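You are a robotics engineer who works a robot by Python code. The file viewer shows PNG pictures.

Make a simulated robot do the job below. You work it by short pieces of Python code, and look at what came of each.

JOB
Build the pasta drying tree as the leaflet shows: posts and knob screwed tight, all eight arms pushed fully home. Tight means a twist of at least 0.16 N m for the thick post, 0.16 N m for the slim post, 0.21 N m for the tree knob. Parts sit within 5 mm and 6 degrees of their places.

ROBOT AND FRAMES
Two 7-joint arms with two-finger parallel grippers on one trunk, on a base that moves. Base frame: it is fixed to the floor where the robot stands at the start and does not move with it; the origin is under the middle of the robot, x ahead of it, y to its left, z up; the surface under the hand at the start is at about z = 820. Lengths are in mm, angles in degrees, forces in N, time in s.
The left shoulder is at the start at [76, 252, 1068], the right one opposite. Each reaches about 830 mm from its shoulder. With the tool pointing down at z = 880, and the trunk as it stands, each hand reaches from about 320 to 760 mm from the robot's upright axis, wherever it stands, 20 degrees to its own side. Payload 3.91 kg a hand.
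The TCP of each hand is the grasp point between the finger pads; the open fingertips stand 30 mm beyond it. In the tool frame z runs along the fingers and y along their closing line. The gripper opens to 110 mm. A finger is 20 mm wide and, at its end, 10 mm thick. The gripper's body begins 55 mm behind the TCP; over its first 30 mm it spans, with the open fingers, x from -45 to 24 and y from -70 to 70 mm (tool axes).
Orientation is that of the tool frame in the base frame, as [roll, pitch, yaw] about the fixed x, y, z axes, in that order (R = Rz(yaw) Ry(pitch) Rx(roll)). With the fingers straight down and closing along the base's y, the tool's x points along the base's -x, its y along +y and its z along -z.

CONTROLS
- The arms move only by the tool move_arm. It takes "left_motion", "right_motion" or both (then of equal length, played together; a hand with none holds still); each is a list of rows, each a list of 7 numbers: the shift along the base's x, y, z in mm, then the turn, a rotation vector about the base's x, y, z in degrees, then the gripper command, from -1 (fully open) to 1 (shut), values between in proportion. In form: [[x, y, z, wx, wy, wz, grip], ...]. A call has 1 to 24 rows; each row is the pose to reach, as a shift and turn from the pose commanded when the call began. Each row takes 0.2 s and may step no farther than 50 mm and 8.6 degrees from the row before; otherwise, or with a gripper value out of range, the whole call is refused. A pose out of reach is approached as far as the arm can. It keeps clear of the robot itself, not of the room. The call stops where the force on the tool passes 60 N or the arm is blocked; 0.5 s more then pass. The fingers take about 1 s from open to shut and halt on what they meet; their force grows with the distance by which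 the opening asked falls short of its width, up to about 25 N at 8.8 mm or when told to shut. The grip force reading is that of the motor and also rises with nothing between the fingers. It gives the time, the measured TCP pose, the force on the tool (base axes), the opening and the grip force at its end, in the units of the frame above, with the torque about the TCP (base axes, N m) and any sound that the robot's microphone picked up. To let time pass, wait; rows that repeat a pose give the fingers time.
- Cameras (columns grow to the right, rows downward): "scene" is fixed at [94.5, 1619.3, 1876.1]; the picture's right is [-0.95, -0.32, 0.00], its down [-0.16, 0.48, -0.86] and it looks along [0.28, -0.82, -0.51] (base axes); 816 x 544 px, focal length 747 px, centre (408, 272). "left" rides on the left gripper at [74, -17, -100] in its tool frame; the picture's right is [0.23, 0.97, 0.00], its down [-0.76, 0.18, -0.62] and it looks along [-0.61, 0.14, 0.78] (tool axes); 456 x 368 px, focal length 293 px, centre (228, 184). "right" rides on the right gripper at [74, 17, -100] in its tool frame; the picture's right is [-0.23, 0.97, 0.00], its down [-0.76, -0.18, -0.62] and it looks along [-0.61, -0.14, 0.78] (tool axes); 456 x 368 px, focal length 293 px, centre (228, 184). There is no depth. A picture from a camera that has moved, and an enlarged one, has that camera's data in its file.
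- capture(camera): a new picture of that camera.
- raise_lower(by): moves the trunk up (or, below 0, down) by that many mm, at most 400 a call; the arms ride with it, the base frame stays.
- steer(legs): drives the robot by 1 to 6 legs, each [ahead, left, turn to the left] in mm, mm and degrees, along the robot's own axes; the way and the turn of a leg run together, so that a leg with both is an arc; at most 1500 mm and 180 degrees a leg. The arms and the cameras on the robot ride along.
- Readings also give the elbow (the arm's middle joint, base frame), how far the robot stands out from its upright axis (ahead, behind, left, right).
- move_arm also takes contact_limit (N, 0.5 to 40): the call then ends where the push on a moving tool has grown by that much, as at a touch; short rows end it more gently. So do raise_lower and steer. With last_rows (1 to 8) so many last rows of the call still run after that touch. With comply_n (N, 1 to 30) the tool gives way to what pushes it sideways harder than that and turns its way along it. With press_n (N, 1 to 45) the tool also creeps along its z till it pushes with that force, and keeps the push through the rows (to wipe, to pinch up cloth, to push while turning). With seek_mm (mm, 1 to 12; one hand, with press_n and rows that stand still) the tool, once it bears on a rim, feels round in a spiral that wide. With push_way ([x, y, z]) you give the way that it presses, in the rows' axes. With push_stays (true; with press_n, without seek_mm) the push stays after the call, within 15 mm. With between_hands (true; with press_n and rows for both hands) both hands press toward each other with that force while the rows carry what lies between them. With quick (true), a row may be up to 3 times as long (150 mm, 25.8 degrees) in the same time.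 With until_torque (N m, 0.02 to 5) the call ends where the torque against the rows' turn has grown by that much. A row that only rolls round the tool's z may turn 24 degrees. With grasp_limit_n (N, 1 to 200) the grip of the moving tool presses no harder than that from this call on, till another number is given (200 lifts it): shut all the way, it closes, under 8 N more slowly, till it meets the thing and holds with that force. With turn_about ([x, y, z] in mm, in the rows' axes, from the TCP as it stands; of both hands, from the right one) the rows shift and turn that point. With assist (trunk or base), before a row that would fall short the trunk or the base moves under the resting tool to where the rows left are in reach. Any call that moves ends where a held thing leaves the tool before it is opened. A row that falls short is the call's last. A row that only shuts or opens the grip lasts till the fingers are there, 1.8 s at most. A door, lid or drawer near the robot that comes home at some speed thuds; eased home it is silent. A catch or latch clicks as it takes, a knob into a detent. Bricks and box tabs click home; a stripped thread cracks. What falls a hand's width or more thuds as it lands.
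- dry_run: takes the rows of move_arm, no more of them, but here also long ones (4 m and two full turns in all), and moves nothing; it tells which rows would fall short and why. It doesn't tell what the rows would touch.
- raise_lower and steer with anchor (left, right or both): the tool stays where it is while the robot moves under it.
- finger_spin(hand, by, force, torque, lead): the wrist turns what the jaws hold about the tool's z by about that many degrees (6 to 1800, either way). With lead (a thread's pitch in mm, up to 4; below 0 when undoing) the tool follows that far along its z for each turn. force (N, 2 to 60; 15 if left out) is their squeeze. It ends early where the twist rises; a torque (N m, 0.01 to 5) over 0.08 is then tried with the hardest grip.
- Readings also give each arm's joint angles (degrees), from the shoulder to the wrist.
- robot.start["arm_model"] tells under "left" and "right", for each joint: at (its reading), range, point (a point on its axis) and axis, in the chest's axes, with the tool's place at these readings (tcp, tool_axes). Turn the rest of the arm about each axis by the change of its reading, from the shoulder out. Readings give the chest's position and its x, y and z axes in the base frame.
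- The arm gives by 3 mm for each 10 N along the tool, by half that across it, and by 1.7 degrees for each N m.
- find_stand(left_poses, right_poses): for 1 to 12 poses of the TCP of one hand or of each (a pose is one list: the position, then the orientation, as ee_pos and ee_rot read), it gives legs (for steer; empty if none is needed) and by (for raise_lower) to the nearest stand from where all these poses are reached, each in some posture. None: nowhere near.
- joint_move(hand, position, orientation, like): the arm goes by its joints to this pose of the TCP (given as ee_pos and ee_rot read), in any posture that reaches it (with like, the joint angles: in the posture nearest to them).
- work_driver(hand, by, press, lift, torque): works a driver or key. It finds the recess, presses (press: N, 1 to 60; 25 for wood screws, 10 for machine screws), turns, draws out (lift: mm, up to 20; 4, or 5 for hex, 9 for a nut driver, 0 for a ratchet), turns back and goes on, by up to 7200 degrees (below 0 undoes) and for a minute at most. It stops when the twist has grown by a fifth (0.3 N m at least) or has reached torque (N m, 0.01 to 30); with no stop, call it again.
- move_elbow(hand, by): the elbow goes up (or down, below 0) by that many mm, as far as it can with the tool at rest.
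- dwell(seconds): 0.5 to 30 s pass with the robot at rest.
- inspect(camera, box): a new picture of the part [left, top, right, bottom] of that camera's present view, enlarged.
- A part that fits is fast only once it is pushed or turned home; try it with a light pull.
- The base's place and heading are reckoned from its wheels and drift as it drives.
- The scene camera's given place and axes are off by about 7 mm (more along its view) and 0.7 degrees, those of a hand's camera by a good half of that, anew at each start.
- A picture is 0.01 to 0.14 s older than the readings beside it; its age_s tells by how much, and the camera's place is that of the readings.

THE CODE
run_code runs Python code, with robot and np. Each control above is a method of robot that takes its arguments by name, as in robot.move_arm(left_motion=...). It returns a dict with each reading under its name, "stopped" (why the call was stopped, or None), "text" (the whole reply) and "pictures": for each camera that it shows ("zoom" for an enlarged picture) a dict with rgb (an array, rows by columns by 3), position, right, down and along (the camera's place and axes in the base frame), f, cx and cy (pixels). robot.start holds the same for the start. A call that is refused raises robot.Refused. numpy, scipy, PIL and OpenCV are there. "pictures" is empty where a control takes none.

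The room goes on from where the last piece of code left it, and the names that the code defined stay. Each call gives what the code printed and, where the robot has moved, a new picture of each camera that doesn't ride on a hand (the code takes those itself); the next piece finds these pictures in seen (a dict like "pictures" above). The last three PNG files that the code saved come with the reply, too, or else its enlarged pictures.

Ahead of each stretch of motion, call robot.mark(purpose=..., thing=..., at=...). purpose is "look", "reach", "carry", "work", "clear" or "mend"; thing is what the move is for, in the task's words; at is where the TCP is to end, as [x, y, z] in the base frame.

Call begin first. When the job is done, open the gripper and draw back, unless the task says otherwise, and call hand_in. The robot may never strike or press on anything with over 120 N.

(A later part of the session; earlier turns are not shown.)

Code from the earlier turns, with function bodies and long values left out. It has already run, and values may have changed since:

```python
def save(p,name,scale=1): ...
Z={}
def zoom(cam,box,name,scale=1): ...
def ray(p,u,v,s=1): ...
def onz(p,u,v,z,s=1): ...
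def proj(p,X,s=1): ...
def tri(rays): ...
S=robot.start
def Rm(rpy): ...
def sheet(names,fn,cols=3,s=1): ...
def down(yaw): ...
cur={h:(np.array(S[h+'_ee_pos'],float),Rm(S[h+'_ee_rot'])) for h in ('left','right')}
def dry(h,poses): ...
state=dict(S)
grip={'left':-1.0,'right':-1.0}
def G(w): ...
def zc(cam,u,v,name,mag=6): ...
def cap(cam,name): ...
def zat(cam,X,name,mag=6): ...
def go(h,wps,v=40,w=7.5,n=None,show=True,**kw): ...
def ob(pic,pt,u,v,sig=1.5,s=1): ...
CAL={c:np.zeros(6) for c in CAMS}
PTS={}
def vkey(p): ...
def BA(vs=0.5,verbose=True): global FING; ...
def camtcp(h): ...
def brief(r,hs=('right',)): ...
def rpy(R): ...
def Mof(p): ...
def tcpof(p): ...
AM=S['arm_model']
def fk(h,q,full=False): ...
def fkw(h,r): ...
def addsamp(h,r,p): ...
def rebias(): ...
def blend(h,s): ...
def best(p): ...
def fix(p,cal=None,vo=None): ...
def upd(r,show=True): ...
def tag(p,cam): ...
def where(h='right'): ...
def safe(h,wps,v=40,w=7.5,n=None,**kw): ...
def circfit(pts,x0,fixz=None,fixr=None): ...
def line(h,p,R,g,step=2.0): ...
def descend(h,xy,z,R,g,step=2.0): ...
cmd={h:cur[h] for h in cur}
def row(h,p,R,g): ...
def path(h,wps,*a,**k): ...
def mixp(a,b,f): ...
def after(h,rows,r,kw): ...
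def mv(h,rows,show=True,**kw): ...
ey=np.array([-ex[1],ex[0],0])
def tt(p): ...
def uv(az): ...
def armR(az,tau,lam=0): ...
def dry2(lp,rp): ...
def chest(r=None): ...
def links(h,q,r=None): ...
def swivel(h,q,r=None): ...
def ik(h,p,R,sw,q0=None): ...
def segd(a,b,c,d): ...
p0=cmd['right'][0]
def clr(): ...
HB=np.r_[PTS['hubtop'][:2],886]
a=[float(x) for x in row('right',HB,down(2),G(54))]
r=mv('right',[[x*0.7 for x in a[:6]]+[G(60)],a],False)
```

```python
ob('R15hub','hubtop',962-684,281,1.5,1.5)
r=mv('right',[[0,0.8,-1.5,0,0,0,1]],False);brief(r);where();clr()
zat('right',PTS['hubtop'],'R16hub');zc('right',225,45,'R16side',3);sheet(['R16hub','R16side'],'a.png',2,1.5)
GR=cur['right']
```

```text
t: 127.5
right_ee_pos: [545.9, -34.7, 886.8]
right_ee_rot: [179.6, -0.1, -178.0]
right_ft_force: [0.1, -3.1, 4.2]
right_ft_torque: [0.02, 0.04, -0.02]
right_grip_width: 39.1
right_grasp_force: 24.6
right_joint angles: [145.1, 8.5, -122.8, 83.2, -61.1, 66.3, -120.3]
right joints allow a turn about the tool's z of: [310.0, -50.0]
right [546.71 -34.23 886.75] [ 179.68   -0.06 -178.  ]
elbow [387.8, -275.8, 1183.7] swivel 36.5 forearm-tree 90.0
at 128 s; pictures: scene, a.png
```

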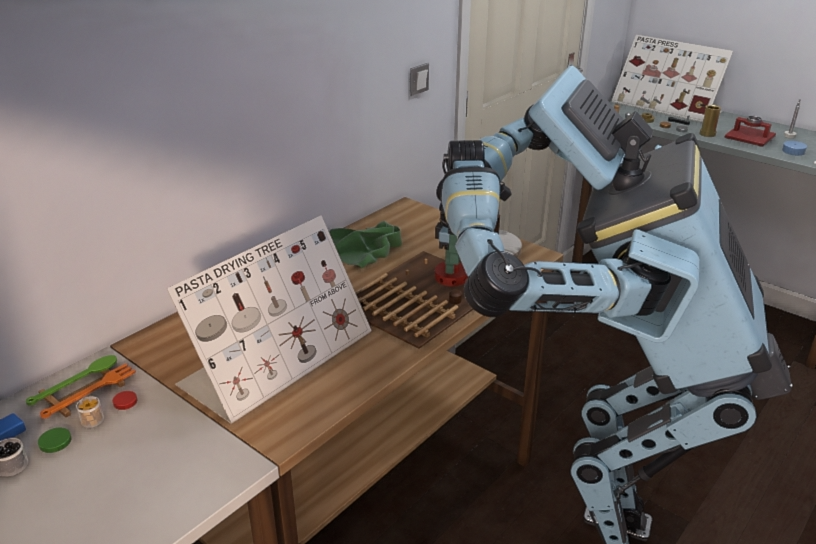

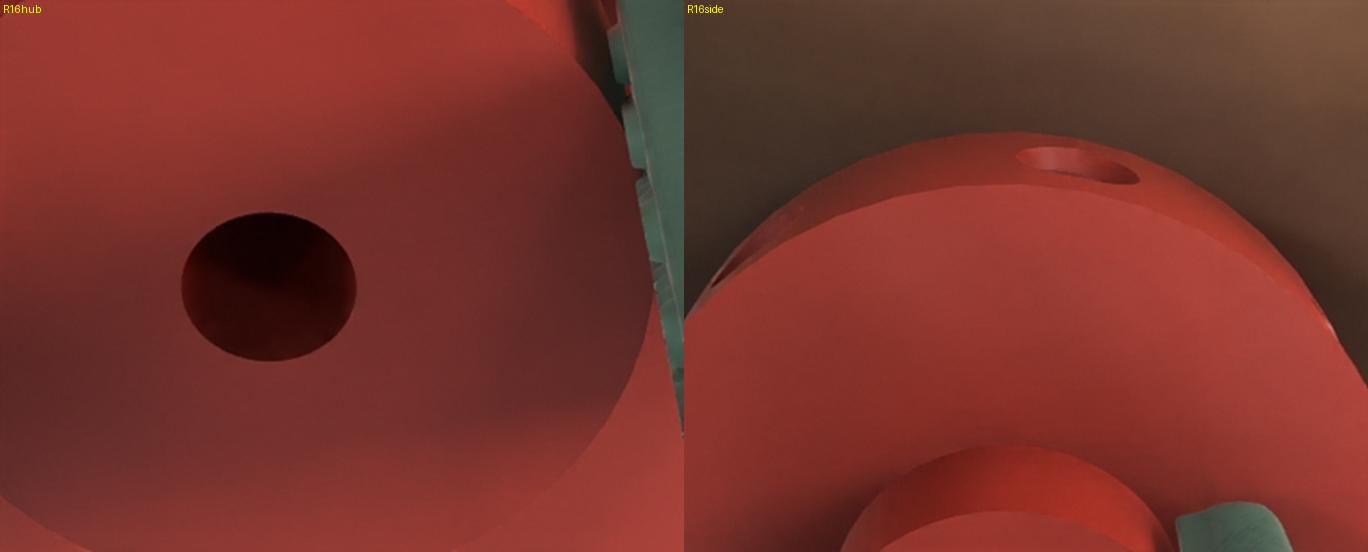

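```python
robot.mark(purpose='carry',thing='hub',at=[485.4,-233.8,1086])
p0=cmd['right'][0]
r=safe('right',[(p0+[0,0,70],down(2),1),([535,-80,1090],down(7),1),([506,-176,1150],down(10),1)],v=38);clr()
p=cap('right','R17');zat('right',[485.4,-233.8,1078],'R17rod');zat('right',cur['right'][0]-[0,0,19],'R17hub');sheet(['R17','R17rod','R17hub'],'a.png');print(proj(fix(Z['R17rod']),[485.4,-233.8,1078]))
p=zat('scene',[490,-220,1080],'S17');save(p,'b.png',1.5)
```

```text
t: 130.0
right_ee_pos: [505.2, -176.1, 1149.7]
right_ee_rot: [-179.8, -0.1, -170.2]
right_ft_force: [-0.2, -0.4, -1.3]
right_ft_torque: [0.0, 0.01, 0.0]
right_grip_width: 39.0
right_grasp_force: 24.7
right_joint angles: [161.5, 31.4, -101.1, 84.9, -57.5, 103.2, -136.0]
right joints allow a turn about the tool's z of: [310.0, -40.0]
right [ 505.39 -176.26 1149.62] [-179.78   -0.07 -170.11]
elbow [310.0, -399.7, 1251.8] swivel 14.9 forearm-tree 236.0
[176.46 176.6 ]
at 130 s; pictures: scene, a.png, b.png
```

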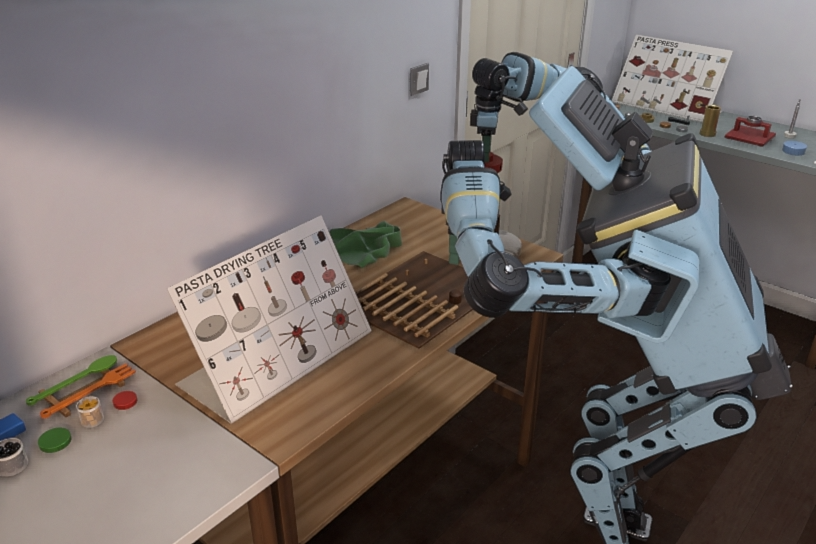

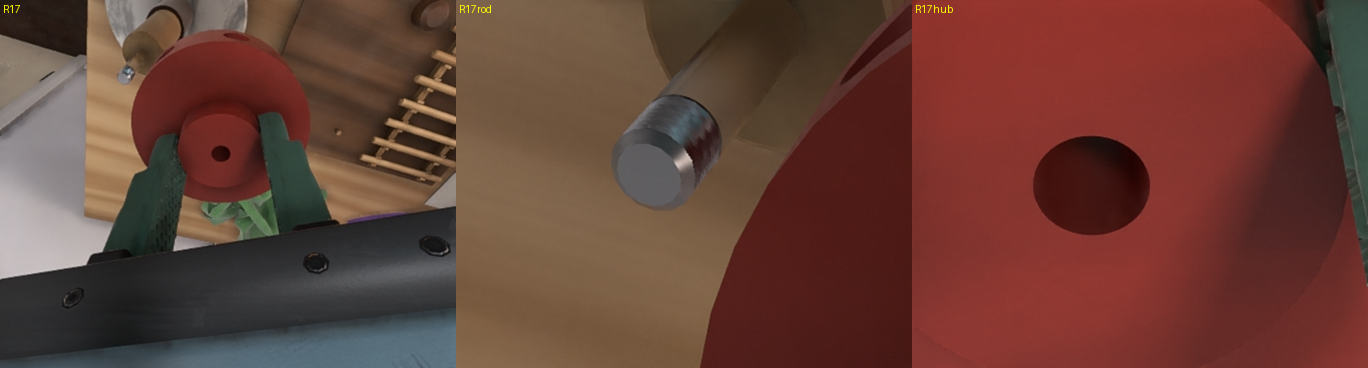

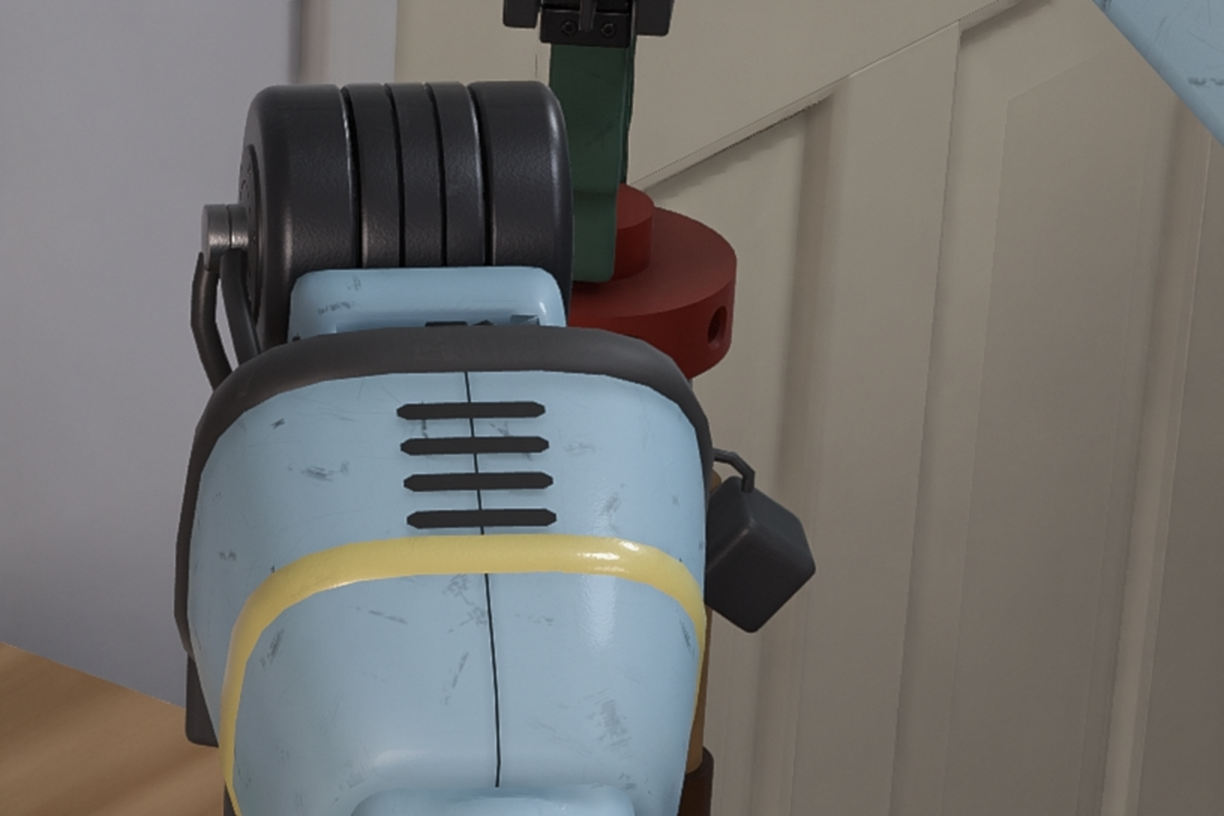

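```python
t,R=cur['right']
rod=onz(fix(Z['R17rod']),649-456,174,1077.8);ho=R.T@(onz(fix(Z['R17hub']),1091.5-912,185,t[2]-19.3)-t);print(rod,ho)
hb=ho+GR[1].T@np.array([0,0,-42.]);print(hb)
Rt=down(10);P=np.r_[(0.6*rod[:2]+0.4*np.array([485.4,-233.8]))-(Rt@((ho+hb)/2))[:2],1146];print(P)
r=safe('right',[(P,Rt,1)],v=25)
t,R=cur['right'];d=(0.6*rod[:2]+0.4*np.array([485.4,-233.8]))-(t+R@hb)[:2];print(d)
robot.mark(purpose='carry',thing='hub',at=[P[0],P[1],1086])
rows=[[float(d[0]*.6),float(d[1]*.6),-float(z),0,0,0,1] for z in (2,4,6,8,10,13,17,22,27,32,37,42,47,52,56,59,61,63,65)]
r=mv('right',rows,False,contact_limit=6);brief(r);where()
p=cap('right','R18');zat('right',cur['right'][0]-[0,0,19],'R18hub',3);sheet(['R18','R18hub'],'a.png',2,1.5)
```

```text
[ 485.31 -232.21 1077.8 ] [-0.85  0.1  19.3 ]
[-0.9  -0.13 61.3 ]
[ 484.48 -232.99 1146.  ]
t: 131.1
right_ee_pos: [484.1, -232.0, 1145.2]
right_ee_rot: [-179.8, -0.1, -170.2]
right_ft_force: [0.5, -0.1, -0.6]
right_ft_torque: [-0.01, 0.0, 0.0]
right_grip_width: 39.0
right_grasp_force: 25.2
right_joint angles: [163.1, 40.9, -101.9, 92.1, -58.5, 104.6, -137.8]
right joints allow a turn about the tool's z of: [310.0, -40.0]
right [ 485.   -231.78 1144.57] [-179.82   -0.05 -170.19]
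[-0.55 -0.89]
t: 135.7
right_ee_pos: [484.3, -234.2, 1083.3]
right_ee_rot: [-179.8, 0.2, -170.1]
right_ft_force: [0.3, 0.1, -0.1]
right_ft_torque: [0.04, 0.01, -0.03]
right_grip_width: 39.0
right_grasp_force: 24.7
right_joint angles: [158.6, 44.6, -103.9, 100.5, -62.7, 97.6, -135.2]
right joints allow a turn about the tool's z of: [310.0, -40.0]
stopped in row 19 (right hand): the force on the tool changed by as much as was asked; the commanded pose now lies on the row's line, as far along as the tool got
right [ 484.93 -233.41 1082.88] [-179.85    0.23 -170.19]
at 136 s; pictures: scene, a.png
```

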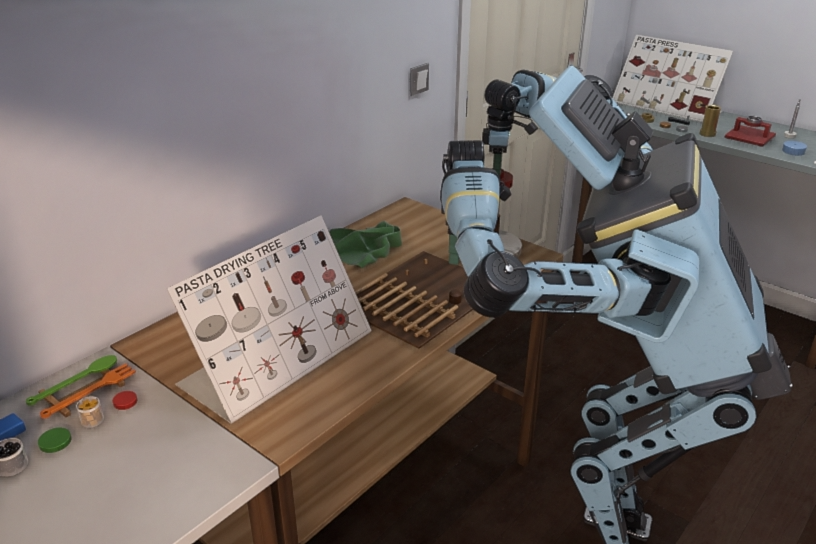

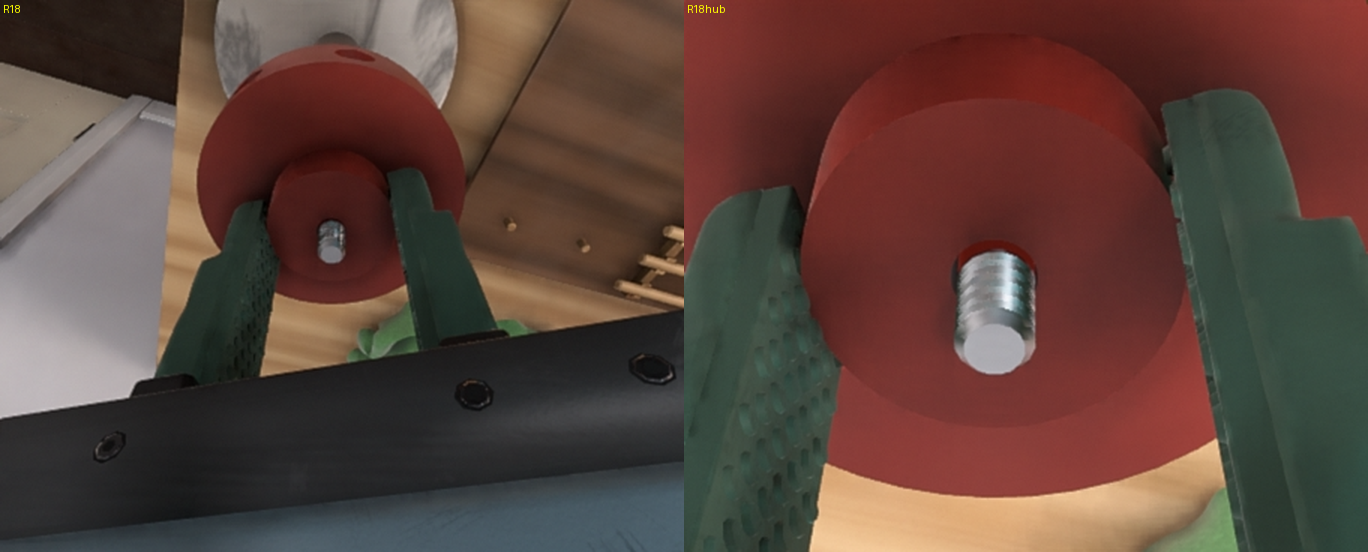

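```python
t,R=cur['right'];f=fix(Z['R18hub'])
hc=onz(f,995-684,276,t[2]-19.3,1.5);print(hc,[onz(f,995-684,349,hc[2]+h,1.5) for h in (12,13,14,15)])
KN=np.r_[PTS['knob'][:2],862];print(PTS['knob'])
qa,_=ik('right',np.array([488,-215,1122.]),down(15),16)
for sw in (45,52):
    qb,c_=ik('right',KN+[0,-3,50],down(45),sw);print(qa.round(),qb.round(),c_)
for f_ in np.linspace(0,1,8):
    q=qa+(qb-qa)*f_;L=links('right',q);print(L[7],L[5],L[3],segd(L[3],L[5],np.array([485,-234,840.]),np.array([485,-234,1078.])).round())
print(dry('right',[([488,-215,1122.],down(15)),(KN+[0,-30,120],down(45)),(KN+[0,0,50],down(45)),(KN,down(50))]))
```

```text
[ 485.74 -233.11 1063.58] [array([ 486.59, -232.98, 1075.58]), array([ 485.86, -232.91, 1076.58]), array([ 485.14, -232.84, 1077.58]), array([ 484.42, -232.77, 1078.58])]
[505.62  72.81 856.62]
[ 165.   39. -107.   94.  -57.   99. -142.] [ 150.   -7. -123.   77.  -51.   66. -158.] 2.82225704928956e-26
[ 165.   39. -107.   94.  -57.   99. -142.] [ 154.   -9. -128.   77.  -44.   62. -161.] 5.261404253207321e-26
[ 488. -215. 1122.] [ 488.02 -214.94 1311.99] [ 285.34 -439.24 1249.78] 226.0
[ 501.62 -170.96 1098.53] [ 505.1  -170.94 1288.49] [ 306.41 -404.93 1256.42] 205.0
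[ 511.43 -127.71 1071.93] [ 517.37 -127.44 1261.83] [ 324.67 -368.52 1259.34] 188.0
[ 517.5   -85.56 1042.75] [ 524.74  -84.87 1232.61] [ 339.71 -330.52 1258.67] 176.0
[ 519.91  -44.7  1011.57] [ 527.19  -43.61 1201.43] [ 351.16 -291.49 1254.61] 170.0
[518.7   -5.22 978.99] [ 524.76   -3.93 1168.89] [ 358.73 -251.98 1247.41] 171.0
[513.94  32.91 945.6 ] [ 517.53   33.95 1135.56] [ 362.18 -212.54 1237.38] 177.0
[505.62  69.81 912.  ] [ 505.61   69.87 1101.99] [ 361.35 -173.74 1224.89] 189.0
every row is in reach
at 136 s; pictures: scene
```

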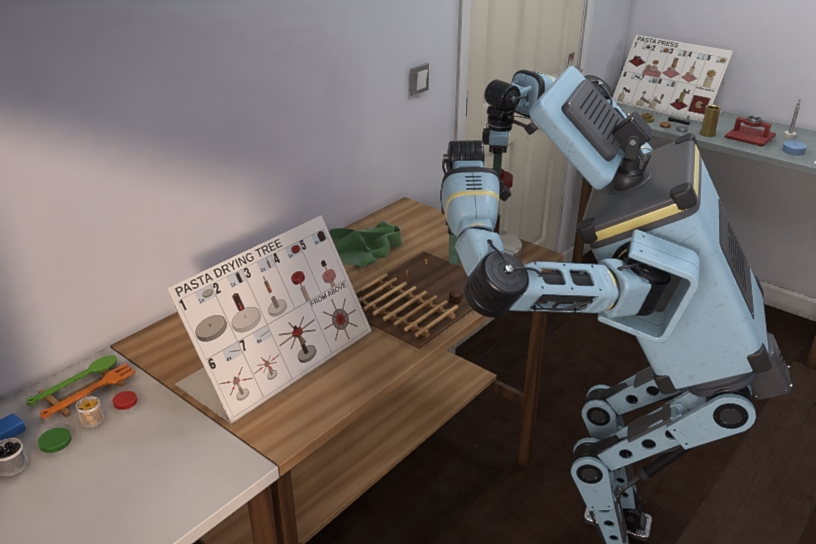

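```python
robot.mark(purpose='clear',thing='hub',at=[487,-228,1122])
a=[float(x) for x in row('right',[487,-228,1122],down(14),G(56))]
r=mv('right',[[0,0,0,0,0,0,G(54)],[0,0,14,0,0,0,G(56)],a],False);where()
zat('right',[485.4,-233,1077],'R19rod')
robot.mark(purpose='reach',thing='tree knob',at=list(KN))
r=upd(robot.joint_move(hand='right',position=[float(x) for x in KN+[0,-3,50]],orientation=rpy(down(45)),like=[float(x) for x in qb]),False);brief(r);where();clr();cmd['right']=mixp((KN+[0,-3,50],down(45)),cur['right'],0.3)
p=cap('right','R20');zat('right',PTS['knob'],'R20knob');zat('right',[488.5,117.5,844],'R20a1');zat('right',PTS['A2'],'R20a2');sheet(['R19rod','R20','R20knob','R20a1','R20a2'],'a.png');print(proj(fix(Z['R20knob']),PTS['knob']))
```

```text
right [ 485.55 -228.37 1120.87] [ 179.81   -0.18 -165.69]
t: 139.8
right_ee_pos: [505.3, 68.7, 912.8]
right_ee_rot: [-179.9, -0.1, -135.0]
right_ft_force: [0.8, 0.9, 0.2]
right_ft_torque: [0.01, 0.0, 0.0]
right_grip_width: 57.1
right_grasp_force: 0.0
right_joint angles: [146.7, -5.0, -117.7, 77.2, -57.2, 69.7, -155.1]
right [505.35  69.67 912.83] [-179.88   -0.11 -135.03]
elbow [384.4, -197.5, 1193.2] swivel 38.0 forearm-tree 154.0
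[186.06 179.27]
at 140 s; pictures: scene, a.png
```

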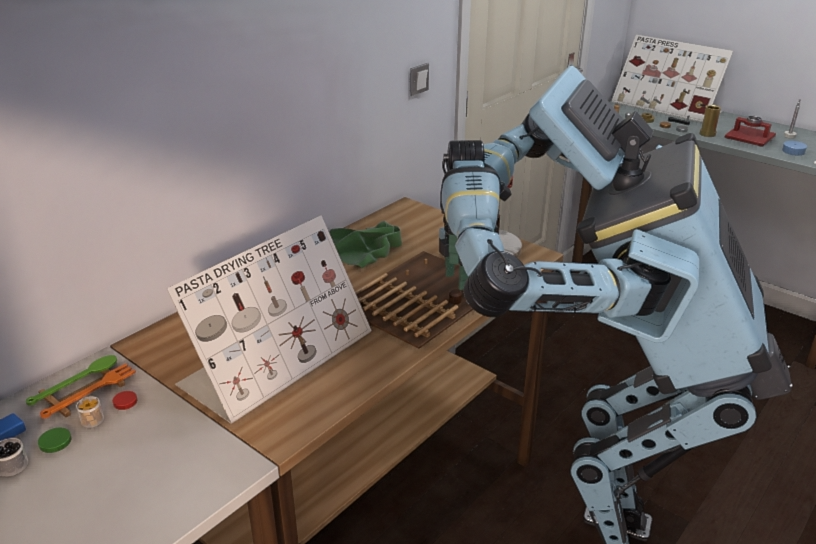

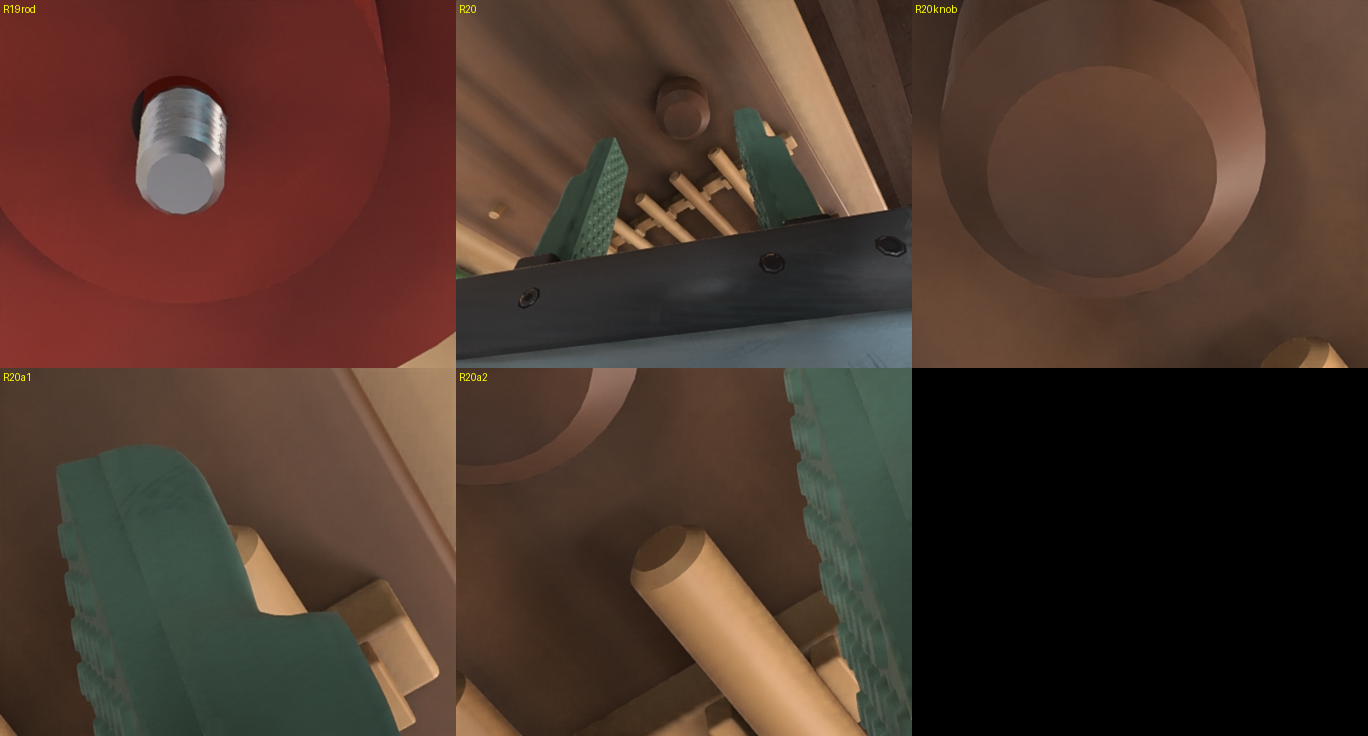

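```python
ob('R20knob','knob',1102-912,175,2.5);ob('R20a2','A2',661-456,549-368,2);BA(0.4,False);print(PTS['knob'])
L=links('left',S['left_joint angles'],S);ax=chest(S)[1]@np.array(AM['left']['axis'][3]);print(ax,[proj(fix(Z['s1']),L[3]+ax*k,1.5) for k in (-60,-50,-40,0,40,50,60)])
KN=np.r_[PTS['knob'][:2],861.5]
a=[float(x) for x in row('right',KN,down(50),G(44))]
rows=[[x*0.7 for x in a[:6]]+[G(44)],a];print(robot.dry_run(right_motion=rows)['text'])
```

```text
[505.36  72.77 856.69]
[ 0.45 -0.25 -0.86] [array([1124.77,  556.25]), array([1102.28,  583.2 ]), array([1080.04,  609.85]), array([993.58, 713.48]), array([910.89, 812.6 ]), array([890.77, 836.71]), array([870.87, 860.56])]
every row is in reach
at 140 s; pictures: scene
```

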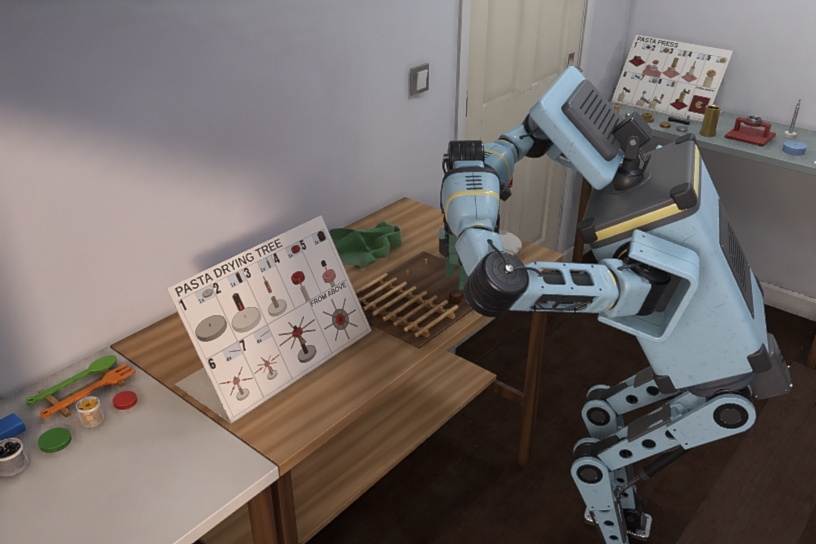

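```python
r=mv('right',rows,False);where();clr()
d=KN-cur['right'][0];print(d)
r=mv('right',[[0,0,0,0,0,0,1]],False);brief(r);where();GR=cur['right']
p=cap('right','R21');zat('right',PTS['knob'],'R21knob',3.5);sheet(['R21','R21knob'],'a.png',2,1.5);print(proj(fix(Z['R21knob']),PTS['knob'],1.5)+[684,0])
```

```text
right [504.15  74.54 862.13] [-179.92   -0.24 -129.99]
elbow [390.7, -188.4, 1164.5] swivel 36.5 forearm-tree 133.0
[ 1.21 -1.77 -0.63]
t: 141.2
right_ee_pos: [504.3, 74.2, 860.8]
right_ee_rot: [-179.9, -0.2, -130.1]
right_ft_force: [0.6, -1.5, 0.6]
right_mean force: [-0.05, -0.19, -0.26]
right_ft_torque: [-0.02, -0.04, 0.01]
right_grip_width: 30.4
right_grasp_force: 25.0
right_joint angles: [141.3, -6.3, -119.4, 76.8, -61.6, 66.2, -158.1]
right joints allow a turn about the tool's z of: [50.0, -10.0]
right [504.61  74.74 862.02] [-179.91   -0.21 -130.06]
[979.91 275.42]
at 141 s; pictures: scene, a.png
```

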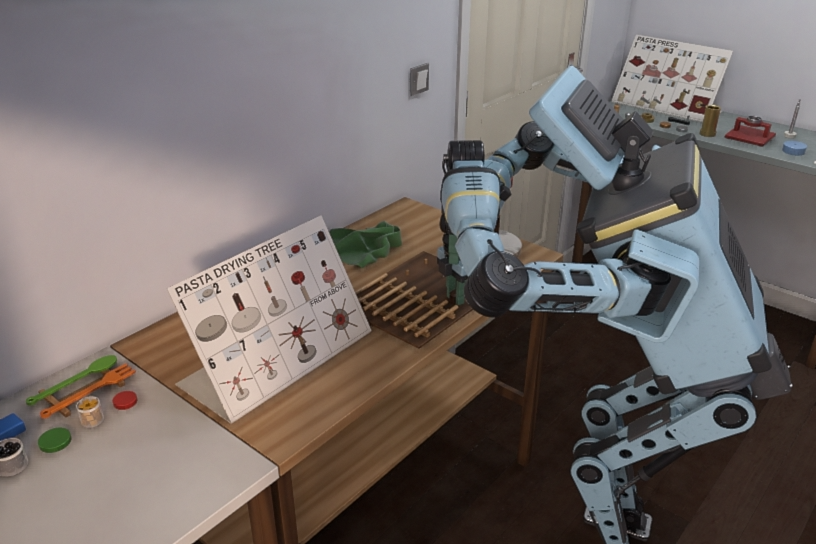

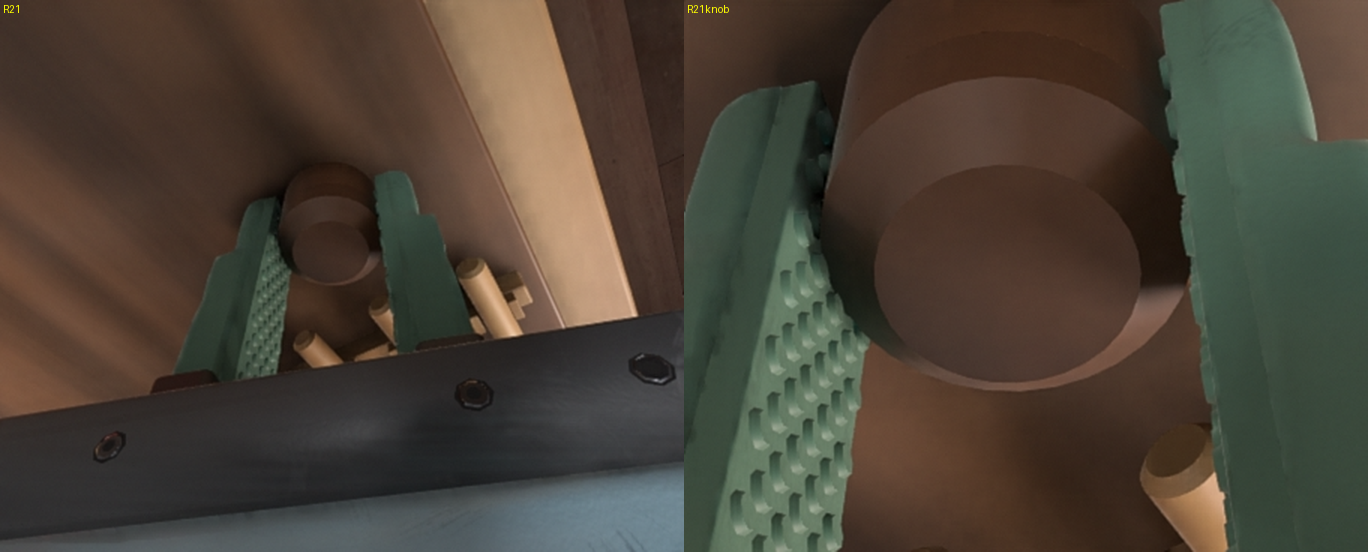

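```python
t,R=cur['right'];f=circfit([('R21knob',q[0]-684,q[1],1.5) for q in ((875,273),(1141,275),(1008,165),(1008,382))],[505,73,857,11],fixz=856.7);KO=R.T@(f[0][:3]-t);print(f,KO)
zat('right',[488.5,117.5,844],'R21a1')
print([onz(fix(Z['R19rod']),180,183,z) for z in (1076.5,1077.5)])
ROD=np.array([485.4,-233.3]);Rt=down(28);P=np.r_[ROD-(Rt@KO)[:2],1121]
robot.mark(purpose='carry',thing='tree knob',at=[P[0],P[1],1102])
p0=cmd['right'][0]
r=safe('right',[(p0+[0,-2,35],down(50),1),([510,-10,1000],down(42),1),([500,-150,1115],down(32),1),(P+[3,15,10],down(29),1),(P,Rt,1)],v=38);clr()
p=cap('right','R22');zc('right',222,135,'R22knob',3);sheet(['R22','R22knob','R21a1'],'a.png',2,1.5)
```

```text
(array([504.27,  74.87, 856.7 ,  11.01]), array([ 0.01,  0.01, -0.01, -0.01])) [0.1  0.35 5.32]
[array([ 485.39, -232.68, 1076.5 ]), array([ 484.88, -232.64, 1077.5 ])]
t: 144.3
right_ee_pos: [486.1, -234.6, 1119.0]
right_ee_rot: [-180.0, 0.3, -152.0]
right_ft_force: [-0.2, 0.2, -0.3]
right_ft_torque: [-0.04, 0.01, -0.01]
right_grip_width: 30.4
right_grasp_force: 25.5
right_joint angles: [157.7, 43.1, -97.4, 95.5, -62.3, 104.3, -153.7]
right joints allow a turn about the tool's z of: [330.0, -20.0]
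right [ 486.27 -234.14 1119.93] [-179.95    0.28 -152.05]
elbow [290.8, -459.1, 1222.7] swivel 6.6 forearm-tree 222.0
at 144 s; pictures: scene, a.png
```

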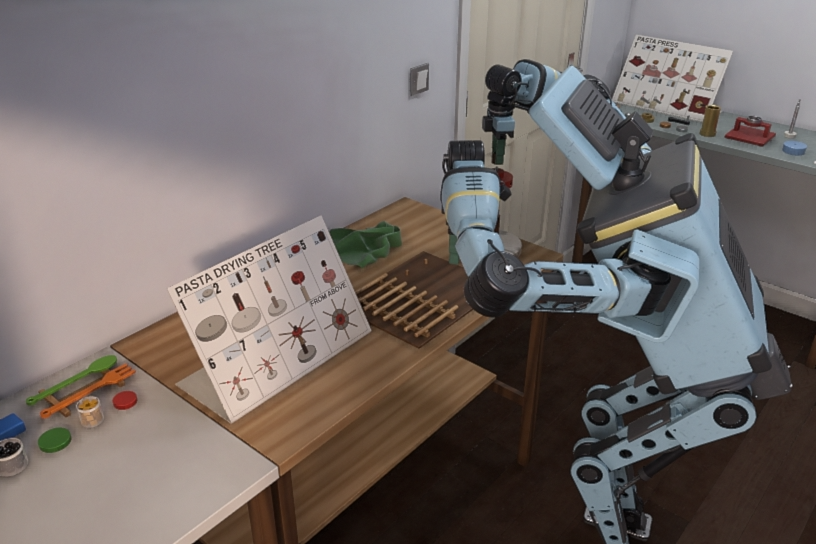

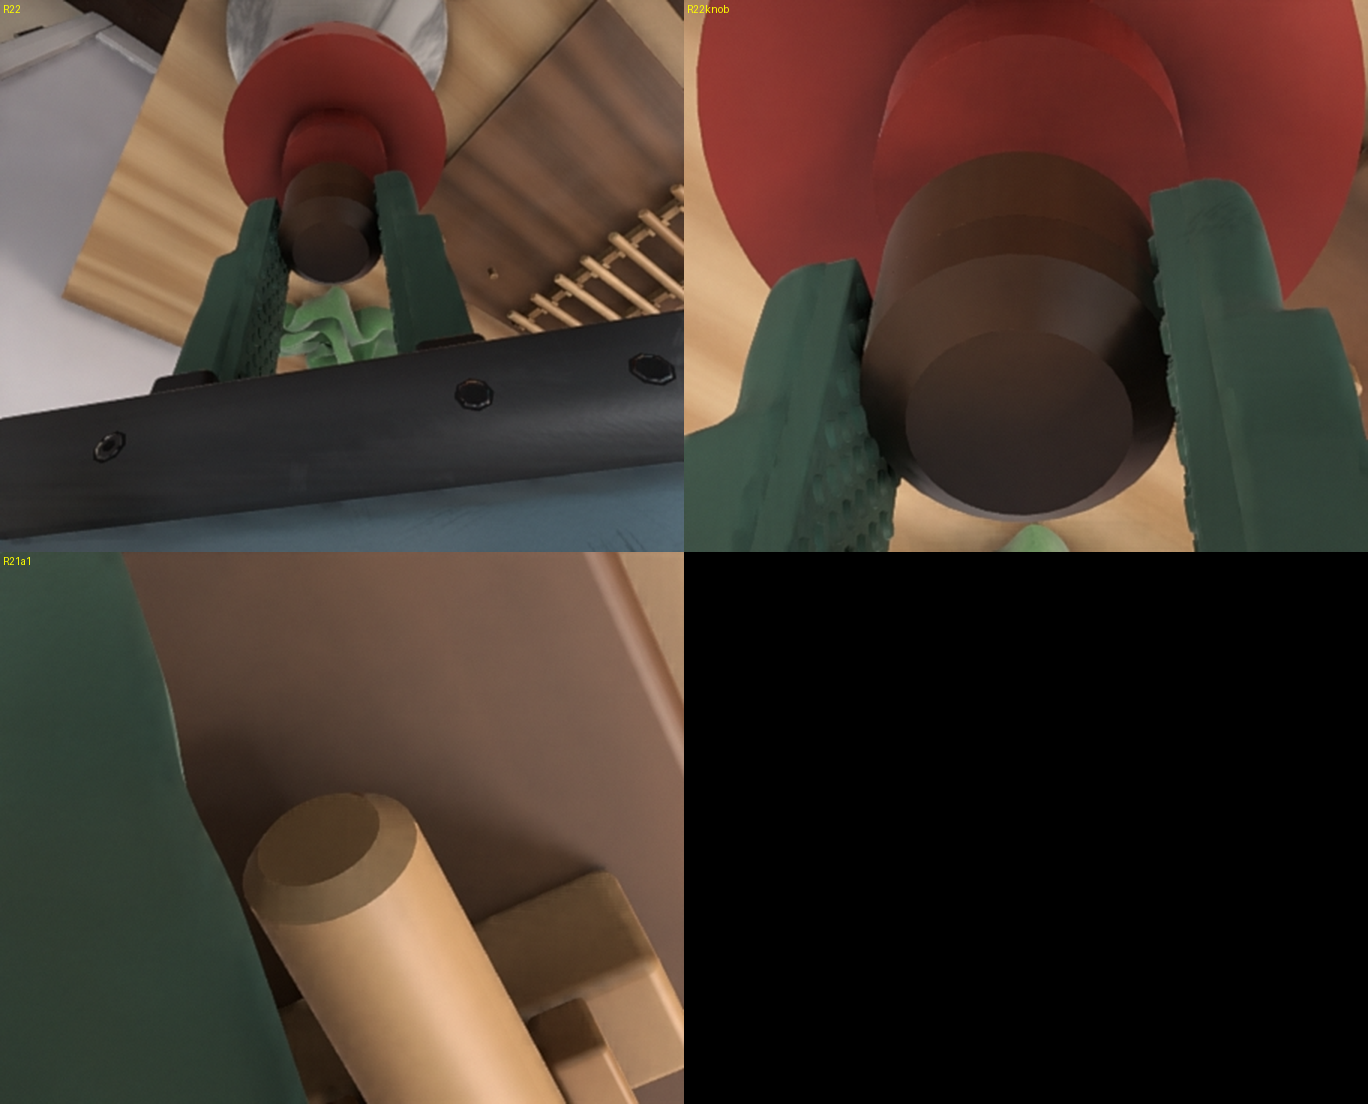

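```python
ob('R21a1','A1',319,839-552,2,1.5);ob('L1a','A1',256,22,2)
t,R=cur['right']
a=circfit([('R22knob',q[0]-684,q[1],1.5) for q in ((1028,34),(873,185),(1188,172),(881,135),(1180,135))],[486,-234,842,19],fixz=1063.7)
b=circfit([('R22knob',q[0]-684,q[1],1.5) for q in ((906,421),(1133,421),(1020,330),(1020,514))],[486,-234,842,15],fixz=t[2]-5.3)
foot=b[0][:3]+R[:,2]*29;d=a[0][:2]-foot[:2];print(a,b,foot,d)
assert np.linalg.norm(d)<2.5
robot.mark(purpose='work',thing='tree knob',at=[485,-233,1098])
rows=[[float(d[0]*.8),float(d[1]*.8),-z,0,0,0,1] for z in (2,4,6,8,10,12,14,16,18,20,22)]
r=mv('right',rows,False,contact_limit=6);brief(r);where()
p=cap('right','R23');zc('right',222,135,'R23knob',3);sheet(['R23','R23knob'],'a.png',2,1.5)
```

```text
(array([ 485.65, -233.33, 1063.7 ,   20.01]), array([ 0.02,  0.04,  0.  , -0.05, -0.01])) (array([ 486.04, -233.89, 1114.63,   11.  ]), array([ 0.02,  0.02, -0.02, -0.02])) [ 486.18 -233.85 1085.63] [-0.53  0.52]
t: 146.8
right_ee_pos: [486.5, -233.9, 1101.1]
right_ee_rot: [179.9, 0.3, -152.0]
right_ft_force: [-0.8, 1.1, 4.6]
right_ft_torque: [0.07, 0.03, -0.01]
right_grip_width: 30.4
right_grasp_force: 25.1
right_joint angles: [155.9, 44.2, -97.5, 97.9, -63.5, 102.5, -152.9]
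right joints allow a turn about the tool's z of: [330.0, -20.0]
right [ 485.67 -233.3  1101.8 ] [ 179.92    0.26 -152.03]
at 147 s; pictures: scene, a.png
```

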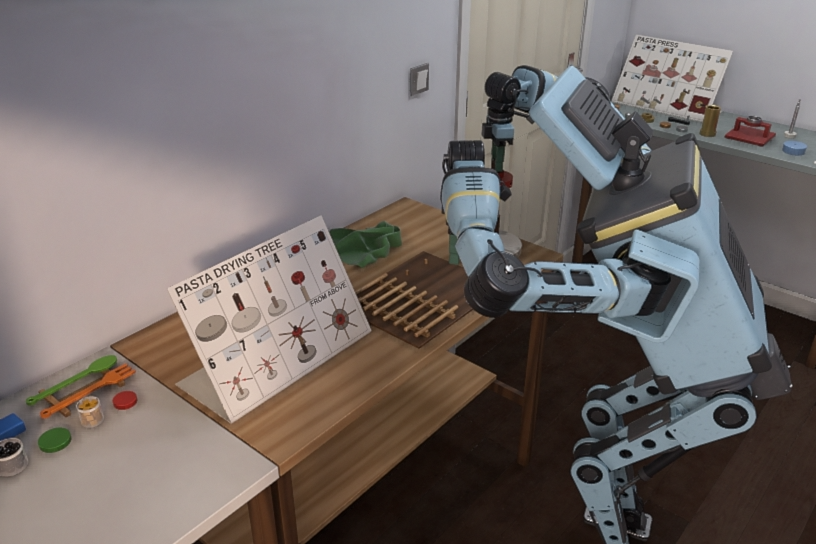

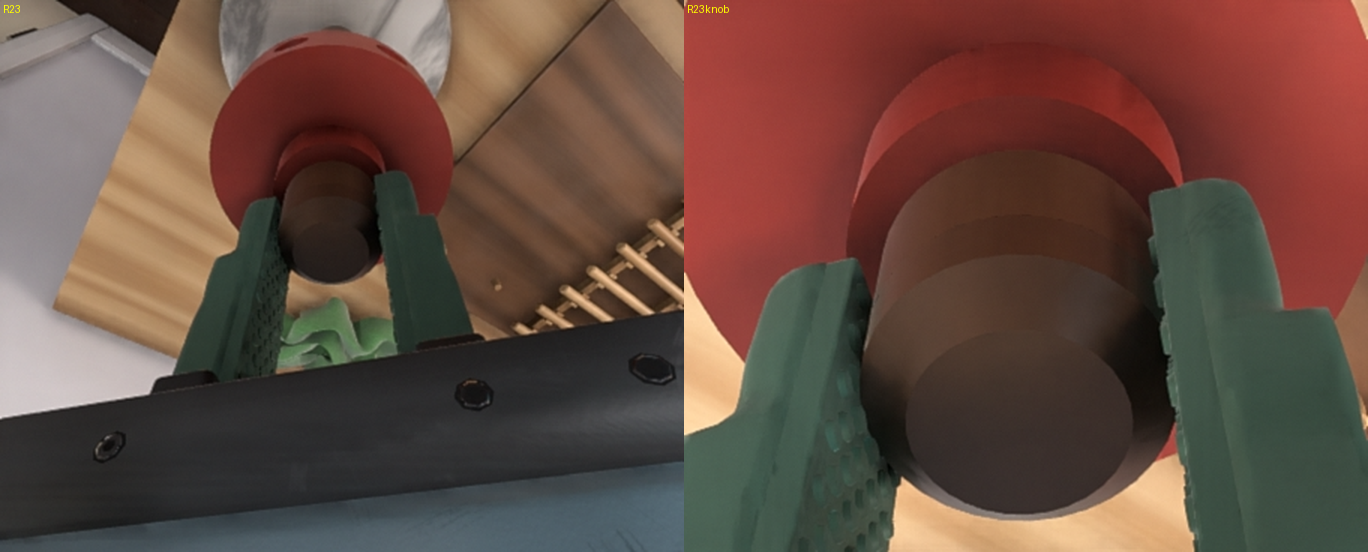

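```python
r=upd(robot.finger_spin(hand='right',by=1620,force=20,torque=0.31,lead=1.25),False);brief(r);where();cmd['right']=cur['right'];grip['right']=G(r['right_grip_width']);clr();print(r['chest position'])
p=cap('right','R24');zc('right',222,135,'R24knob',3);zc('right',222,40,'R24side',2.5);sheet(['R24','R24knob','R24side'],'a.png',2,1.5)
```

```text
t: 190.8
right_ee_pos: [484.7, -233.1, 1097.7]
right_ee_rot: [-179.9, -1.0, 39.6]
right_ft_force: [-0.4, -0.6, -0.3]
right_mean force: [0.17, -0.08, 0.12]
right_ft_torque: [-0.02, 0.0, 0.0]
right_grip_width: 48.1
right_grasp_force: 0.0
right_joint angles: [136.0, 43.2, -70.3, 98.8, -74.1, 115.9, 21.5]
fingers rolled: 1121.0
strokes: 8
stopped: the twist at the wrist rose to the torque asked for
right [ 484.45 -233.86 1098.38] [-179.96   -0.95   39.6 ]
elbow [328.4, -458.0, 1143.4] swivel -13.2 forearm-tree 186.0
[59.4, 0.3, 1078.9]
at 191 s; pictures: scene, a.png
```

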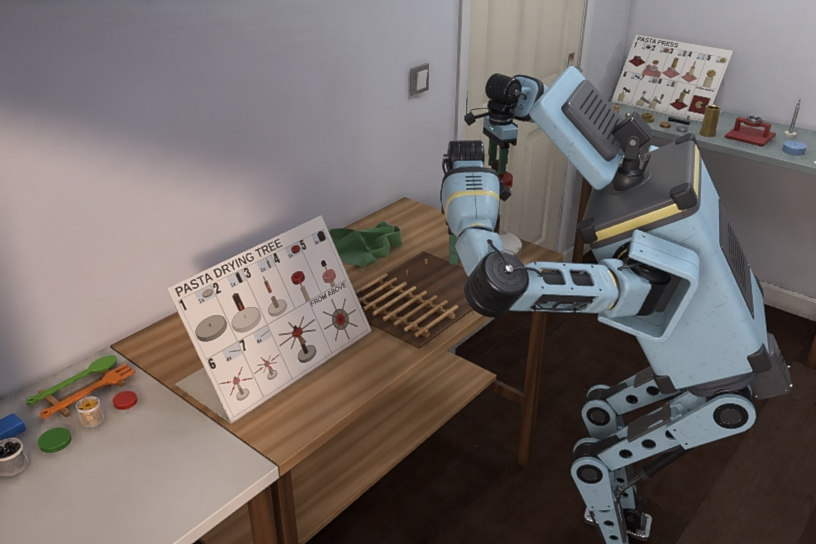

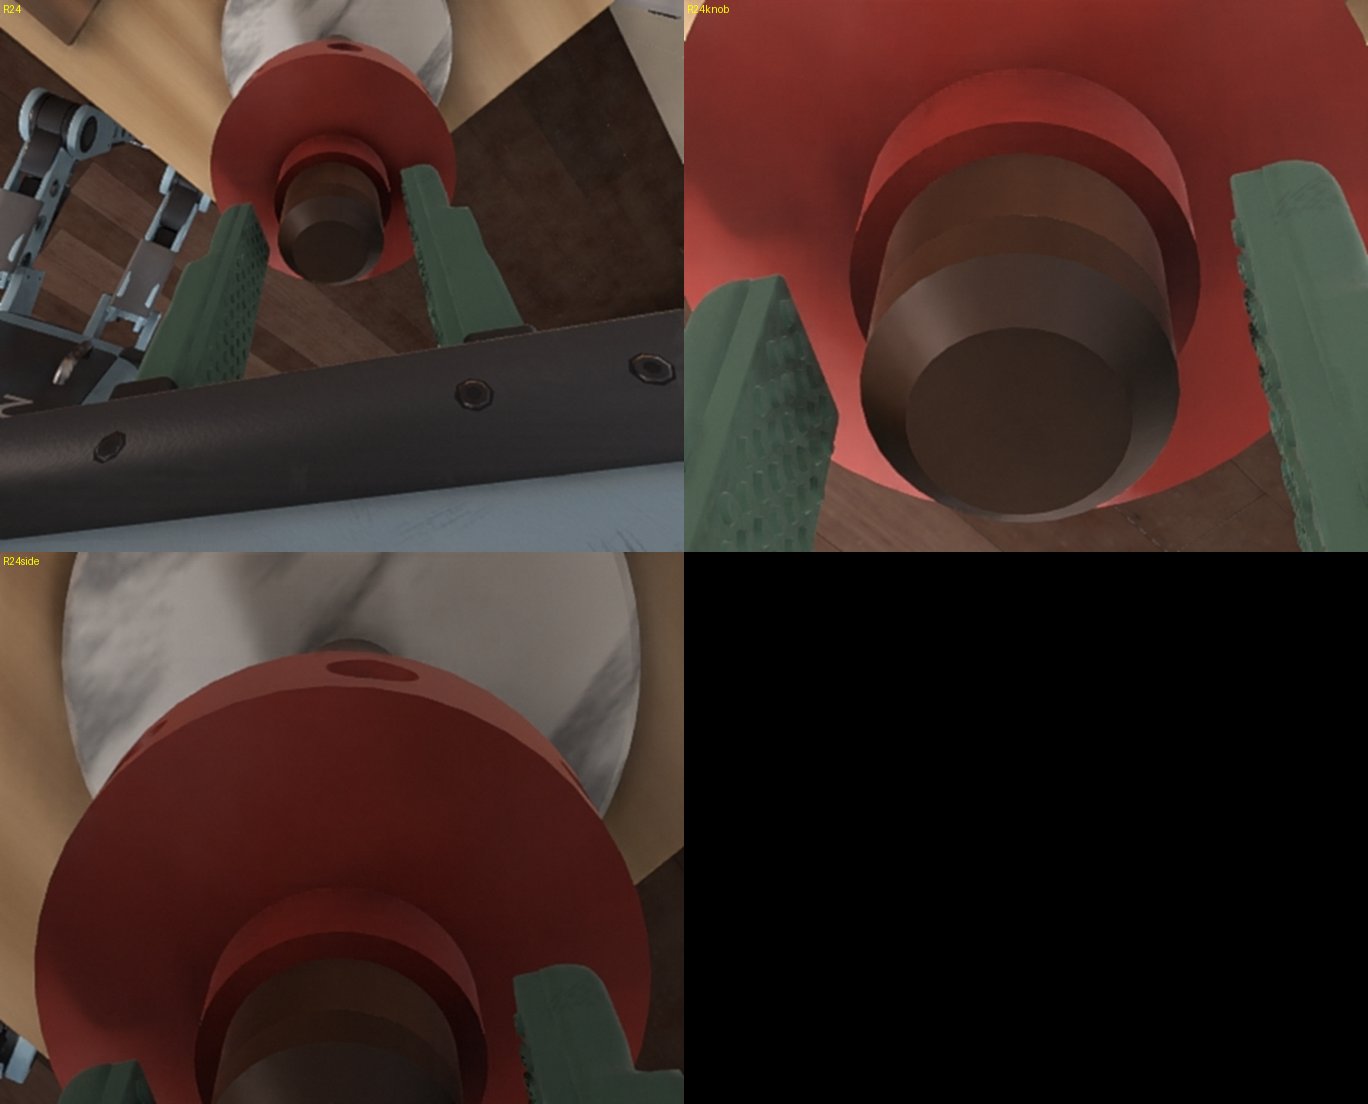

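```python
a=circfit([('R24knob',q[0]-684,q[1],1.5) for q in ((1028,121),(849,277),(1201,272),(866,340),(1182,345))],[486,-234,1064,20],fixr=20.0)
b=circfit([('R24knob',q[0]-684,q[1],1.5) for q in ((906,420),(1133,420),(1020,327),(1020,514))],[486,-234,1092,11],fixr=11.0)
c=circfit([('R24knob',q[0]-684,q[1],1.5) for q in ((1025,153),(890,245),(1160,245))],[486,-234,1064,16],fixz=a[0][2])
e=circfit([('R24side',q[0],q[1]-552,1.5) for q in ((345,686),(35,970),(651,960),(95,797),(598,812))],[486,-234,1048,45],fixr=45)
print(a,b,c,e,sep='\n')
def oncyl(p,u,v,c,rad,s=1):
    o,d=ray(p,u,v,s);m=o[:2]-c[:2];A=d[:2]@d[:2];B=m@d[:2];Cc=m@m-rad**2;k=(-B-np.sqrt(B*B-A*Cc))/A;X=o+d*k;return X,np.degrees(np.arctan2(X[1]-c[1],X[0]-c[0]))
for q in ((326,666),(372,670),(419,675)): print(oncyl(fix(Z['R24side']),q[0],q[1]-552,e[0],45,1.5))
A_,B_=onz(fix(Z['R24side']),385,560-552,844,1.5),onz(fix(Z['R24side']),335,620-552,844,1.5);print(A_,B_,np.degrees(np.arctan2(*(A_-B_)[1::-1])))
print(state['robot x, y, heading'])
```

```text
(array([ 484.45, -234.18, 1064.68,   20.  ]), array([-0.07,  0.06,  0.14, -0.03, -0.11]))
(array([ 484.95, -233.92, 1093.04,   11.  ]), array([ 0.01,  0.01, -0.02, -0.01]))
(array([ 484.85, -234.07, 1064.68,   15.97]), array([-0.,  0.,  0.]))
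(array([ 484.63, -234.23, 1049.2 ,   45.  ]), array([-0.12, -0.05, -0.02,  0.12,  0.07]))
(array([ 524.02, -212.48, 1036.87]), np.float64(28.9137229168502))
(array([ 526.59, -217.97, 1038.78]), np.float64(21.185364744225776))
(array([ 528.46, -224.04, 1036.4 ]), np.float64(13.096742759489675))
[ 522.29 -225.17  844.  ] [ 503.08 -219.07  844.  ] -17.61575202268989
[-0.9, 2.4, -0.1]
at 191 s; pictures: none, as the robot has not moved
```

```python
BA(0.4,False)
C=np.array([484.6,-234.1,1036.8]);TAU=20;GZ=20;DG=105
ARM={i:(PTS['A%d'%i].copy()) for i in range(1,9)}
for i in ARM: print(i,tt(ARM[i]))
def pick(i,case,lam=0):
    A=ARM[i].copy();A[2]=844
    if case==1: R=armR(249.3,TAU,lam);g=A+ey*DG
    else: R=armR(69.3,TAU,lam);g=A+ey*(160-DG)
    return g-R[:,2]*GZ,R
def ins(phi,rtip,lam=0,c=None):
    R=armR(phi+180,TAU,lam);return (C if c is None else c)+uv(phi)*(rtip+DG)-R[:,2]*GZ,R
HOLD=np.array([484.6,-234.1,1081])
for phi,lam in ((66,0),(66,10),(66,20),(111,0),(115,0),(115,-10)):
    for psi in (-235,-145,-55,35):
        rp=[(HOLD,down(-140+(psi+140)*.5))]+[(HOLD,down(psi))]*3
        lp=[ins(phi,r_,lam) for r_ in (150,60,30,15)]
        print(phi,lam,psi,dry2(lp,rp)[:200])
for i,case,lam in ((1,1,0),(2,1,0),(3,1,0),(4,1,0),(5,2,0),(6,2,0),(6,2,-10),(7,2,-10),(7,2,-20),(8,2,-20),(8,2,-28)):
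    p,R=pick(i,case,lam);print(i,case,lam,p,-R[:,2],dry('left',[(p+[0,0,80],R),(p+[0,0,40],R),(p,R)])[:200])
```

```text
1 [414.36 283.47 845.04]
2 [448.53 281.74 843.95]
3 [482.2  281.79 844.15]
4 [515.72 281.76 843.86]
5 [550.13 282.44 843.34]
6 [582.51 281.4  843.6 ]
7 [615.65 280.79 844.78]
8 [649.96 281.37 843.58]
66 0 -235 every row is in reach
66 0 -145 every row is in reach
66 0 -55 every row is in reach
66 0 35 every row is in reach
66 10 -235 every row is in reach
66 10 -145 every row is in reach
66 10 -55 every row is in reach
66 10 35 every row is in reach
66 20 -235 every row is in reach
66 20 -145 every row is in reach
66 20 -55 every row is in reach
66 20 35 every row is in reach
111 0 -235 every row is in reach
111 0 -145 every row is in reach
111 0 -55 every row is in reach
111 0 35 every row is in reach
115 0 -235 every row is in reach
115 0 -145 every row is in reach
115 0 -55 every row is in reach
115 0 35 every row is in reach
115 -10 -235 every row is in reach
115 -10 -145 every row is in reach
115 -10 -55 every row is in reach
115 -10 35 every row is in reach
1 1 0 [527.34 223.32 862.79] [0.12 0.32 0.94] every row is in reach
2 1 0 [558.7  209.63 862.79] [0.12 0.32 0.94] every row is in reach
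3 1 0 [590.21 197.77 862.79] [0.12 0.32 0.94] every row is in reach
4 1 0 [621.55 185.9  862.79] [0.12 0.32 0.94] every row is in reach
5 2 0 [631.48 114.8  862.79] [-0.12 -0.32  0.94] every row is in reach
6 2 0 [661.4  102.38 862.79] [-0.12 -0.32  0.94] every row is in reach
6 2 -10 [658.35 103.54 862.51] [-0.27 -0.26  0.93] every row is in reach
7 2 -10 [689.13  91.25 862.51] [-0.27 -0.26  0.93] every row is in reach
7 2 -20 [686.17  92.37 861.66] [-0.42 -0.21  0.88] every row is in reach
8 2 -20 [718.46  80.78 861.66] [-0.42 -0.21  0.88] every row is in reach
8 2 -28 [716.22  81.63 860.59] [-0.53 -0.16  0.83] every row is in reach
at 191 s; pictures: scene
```

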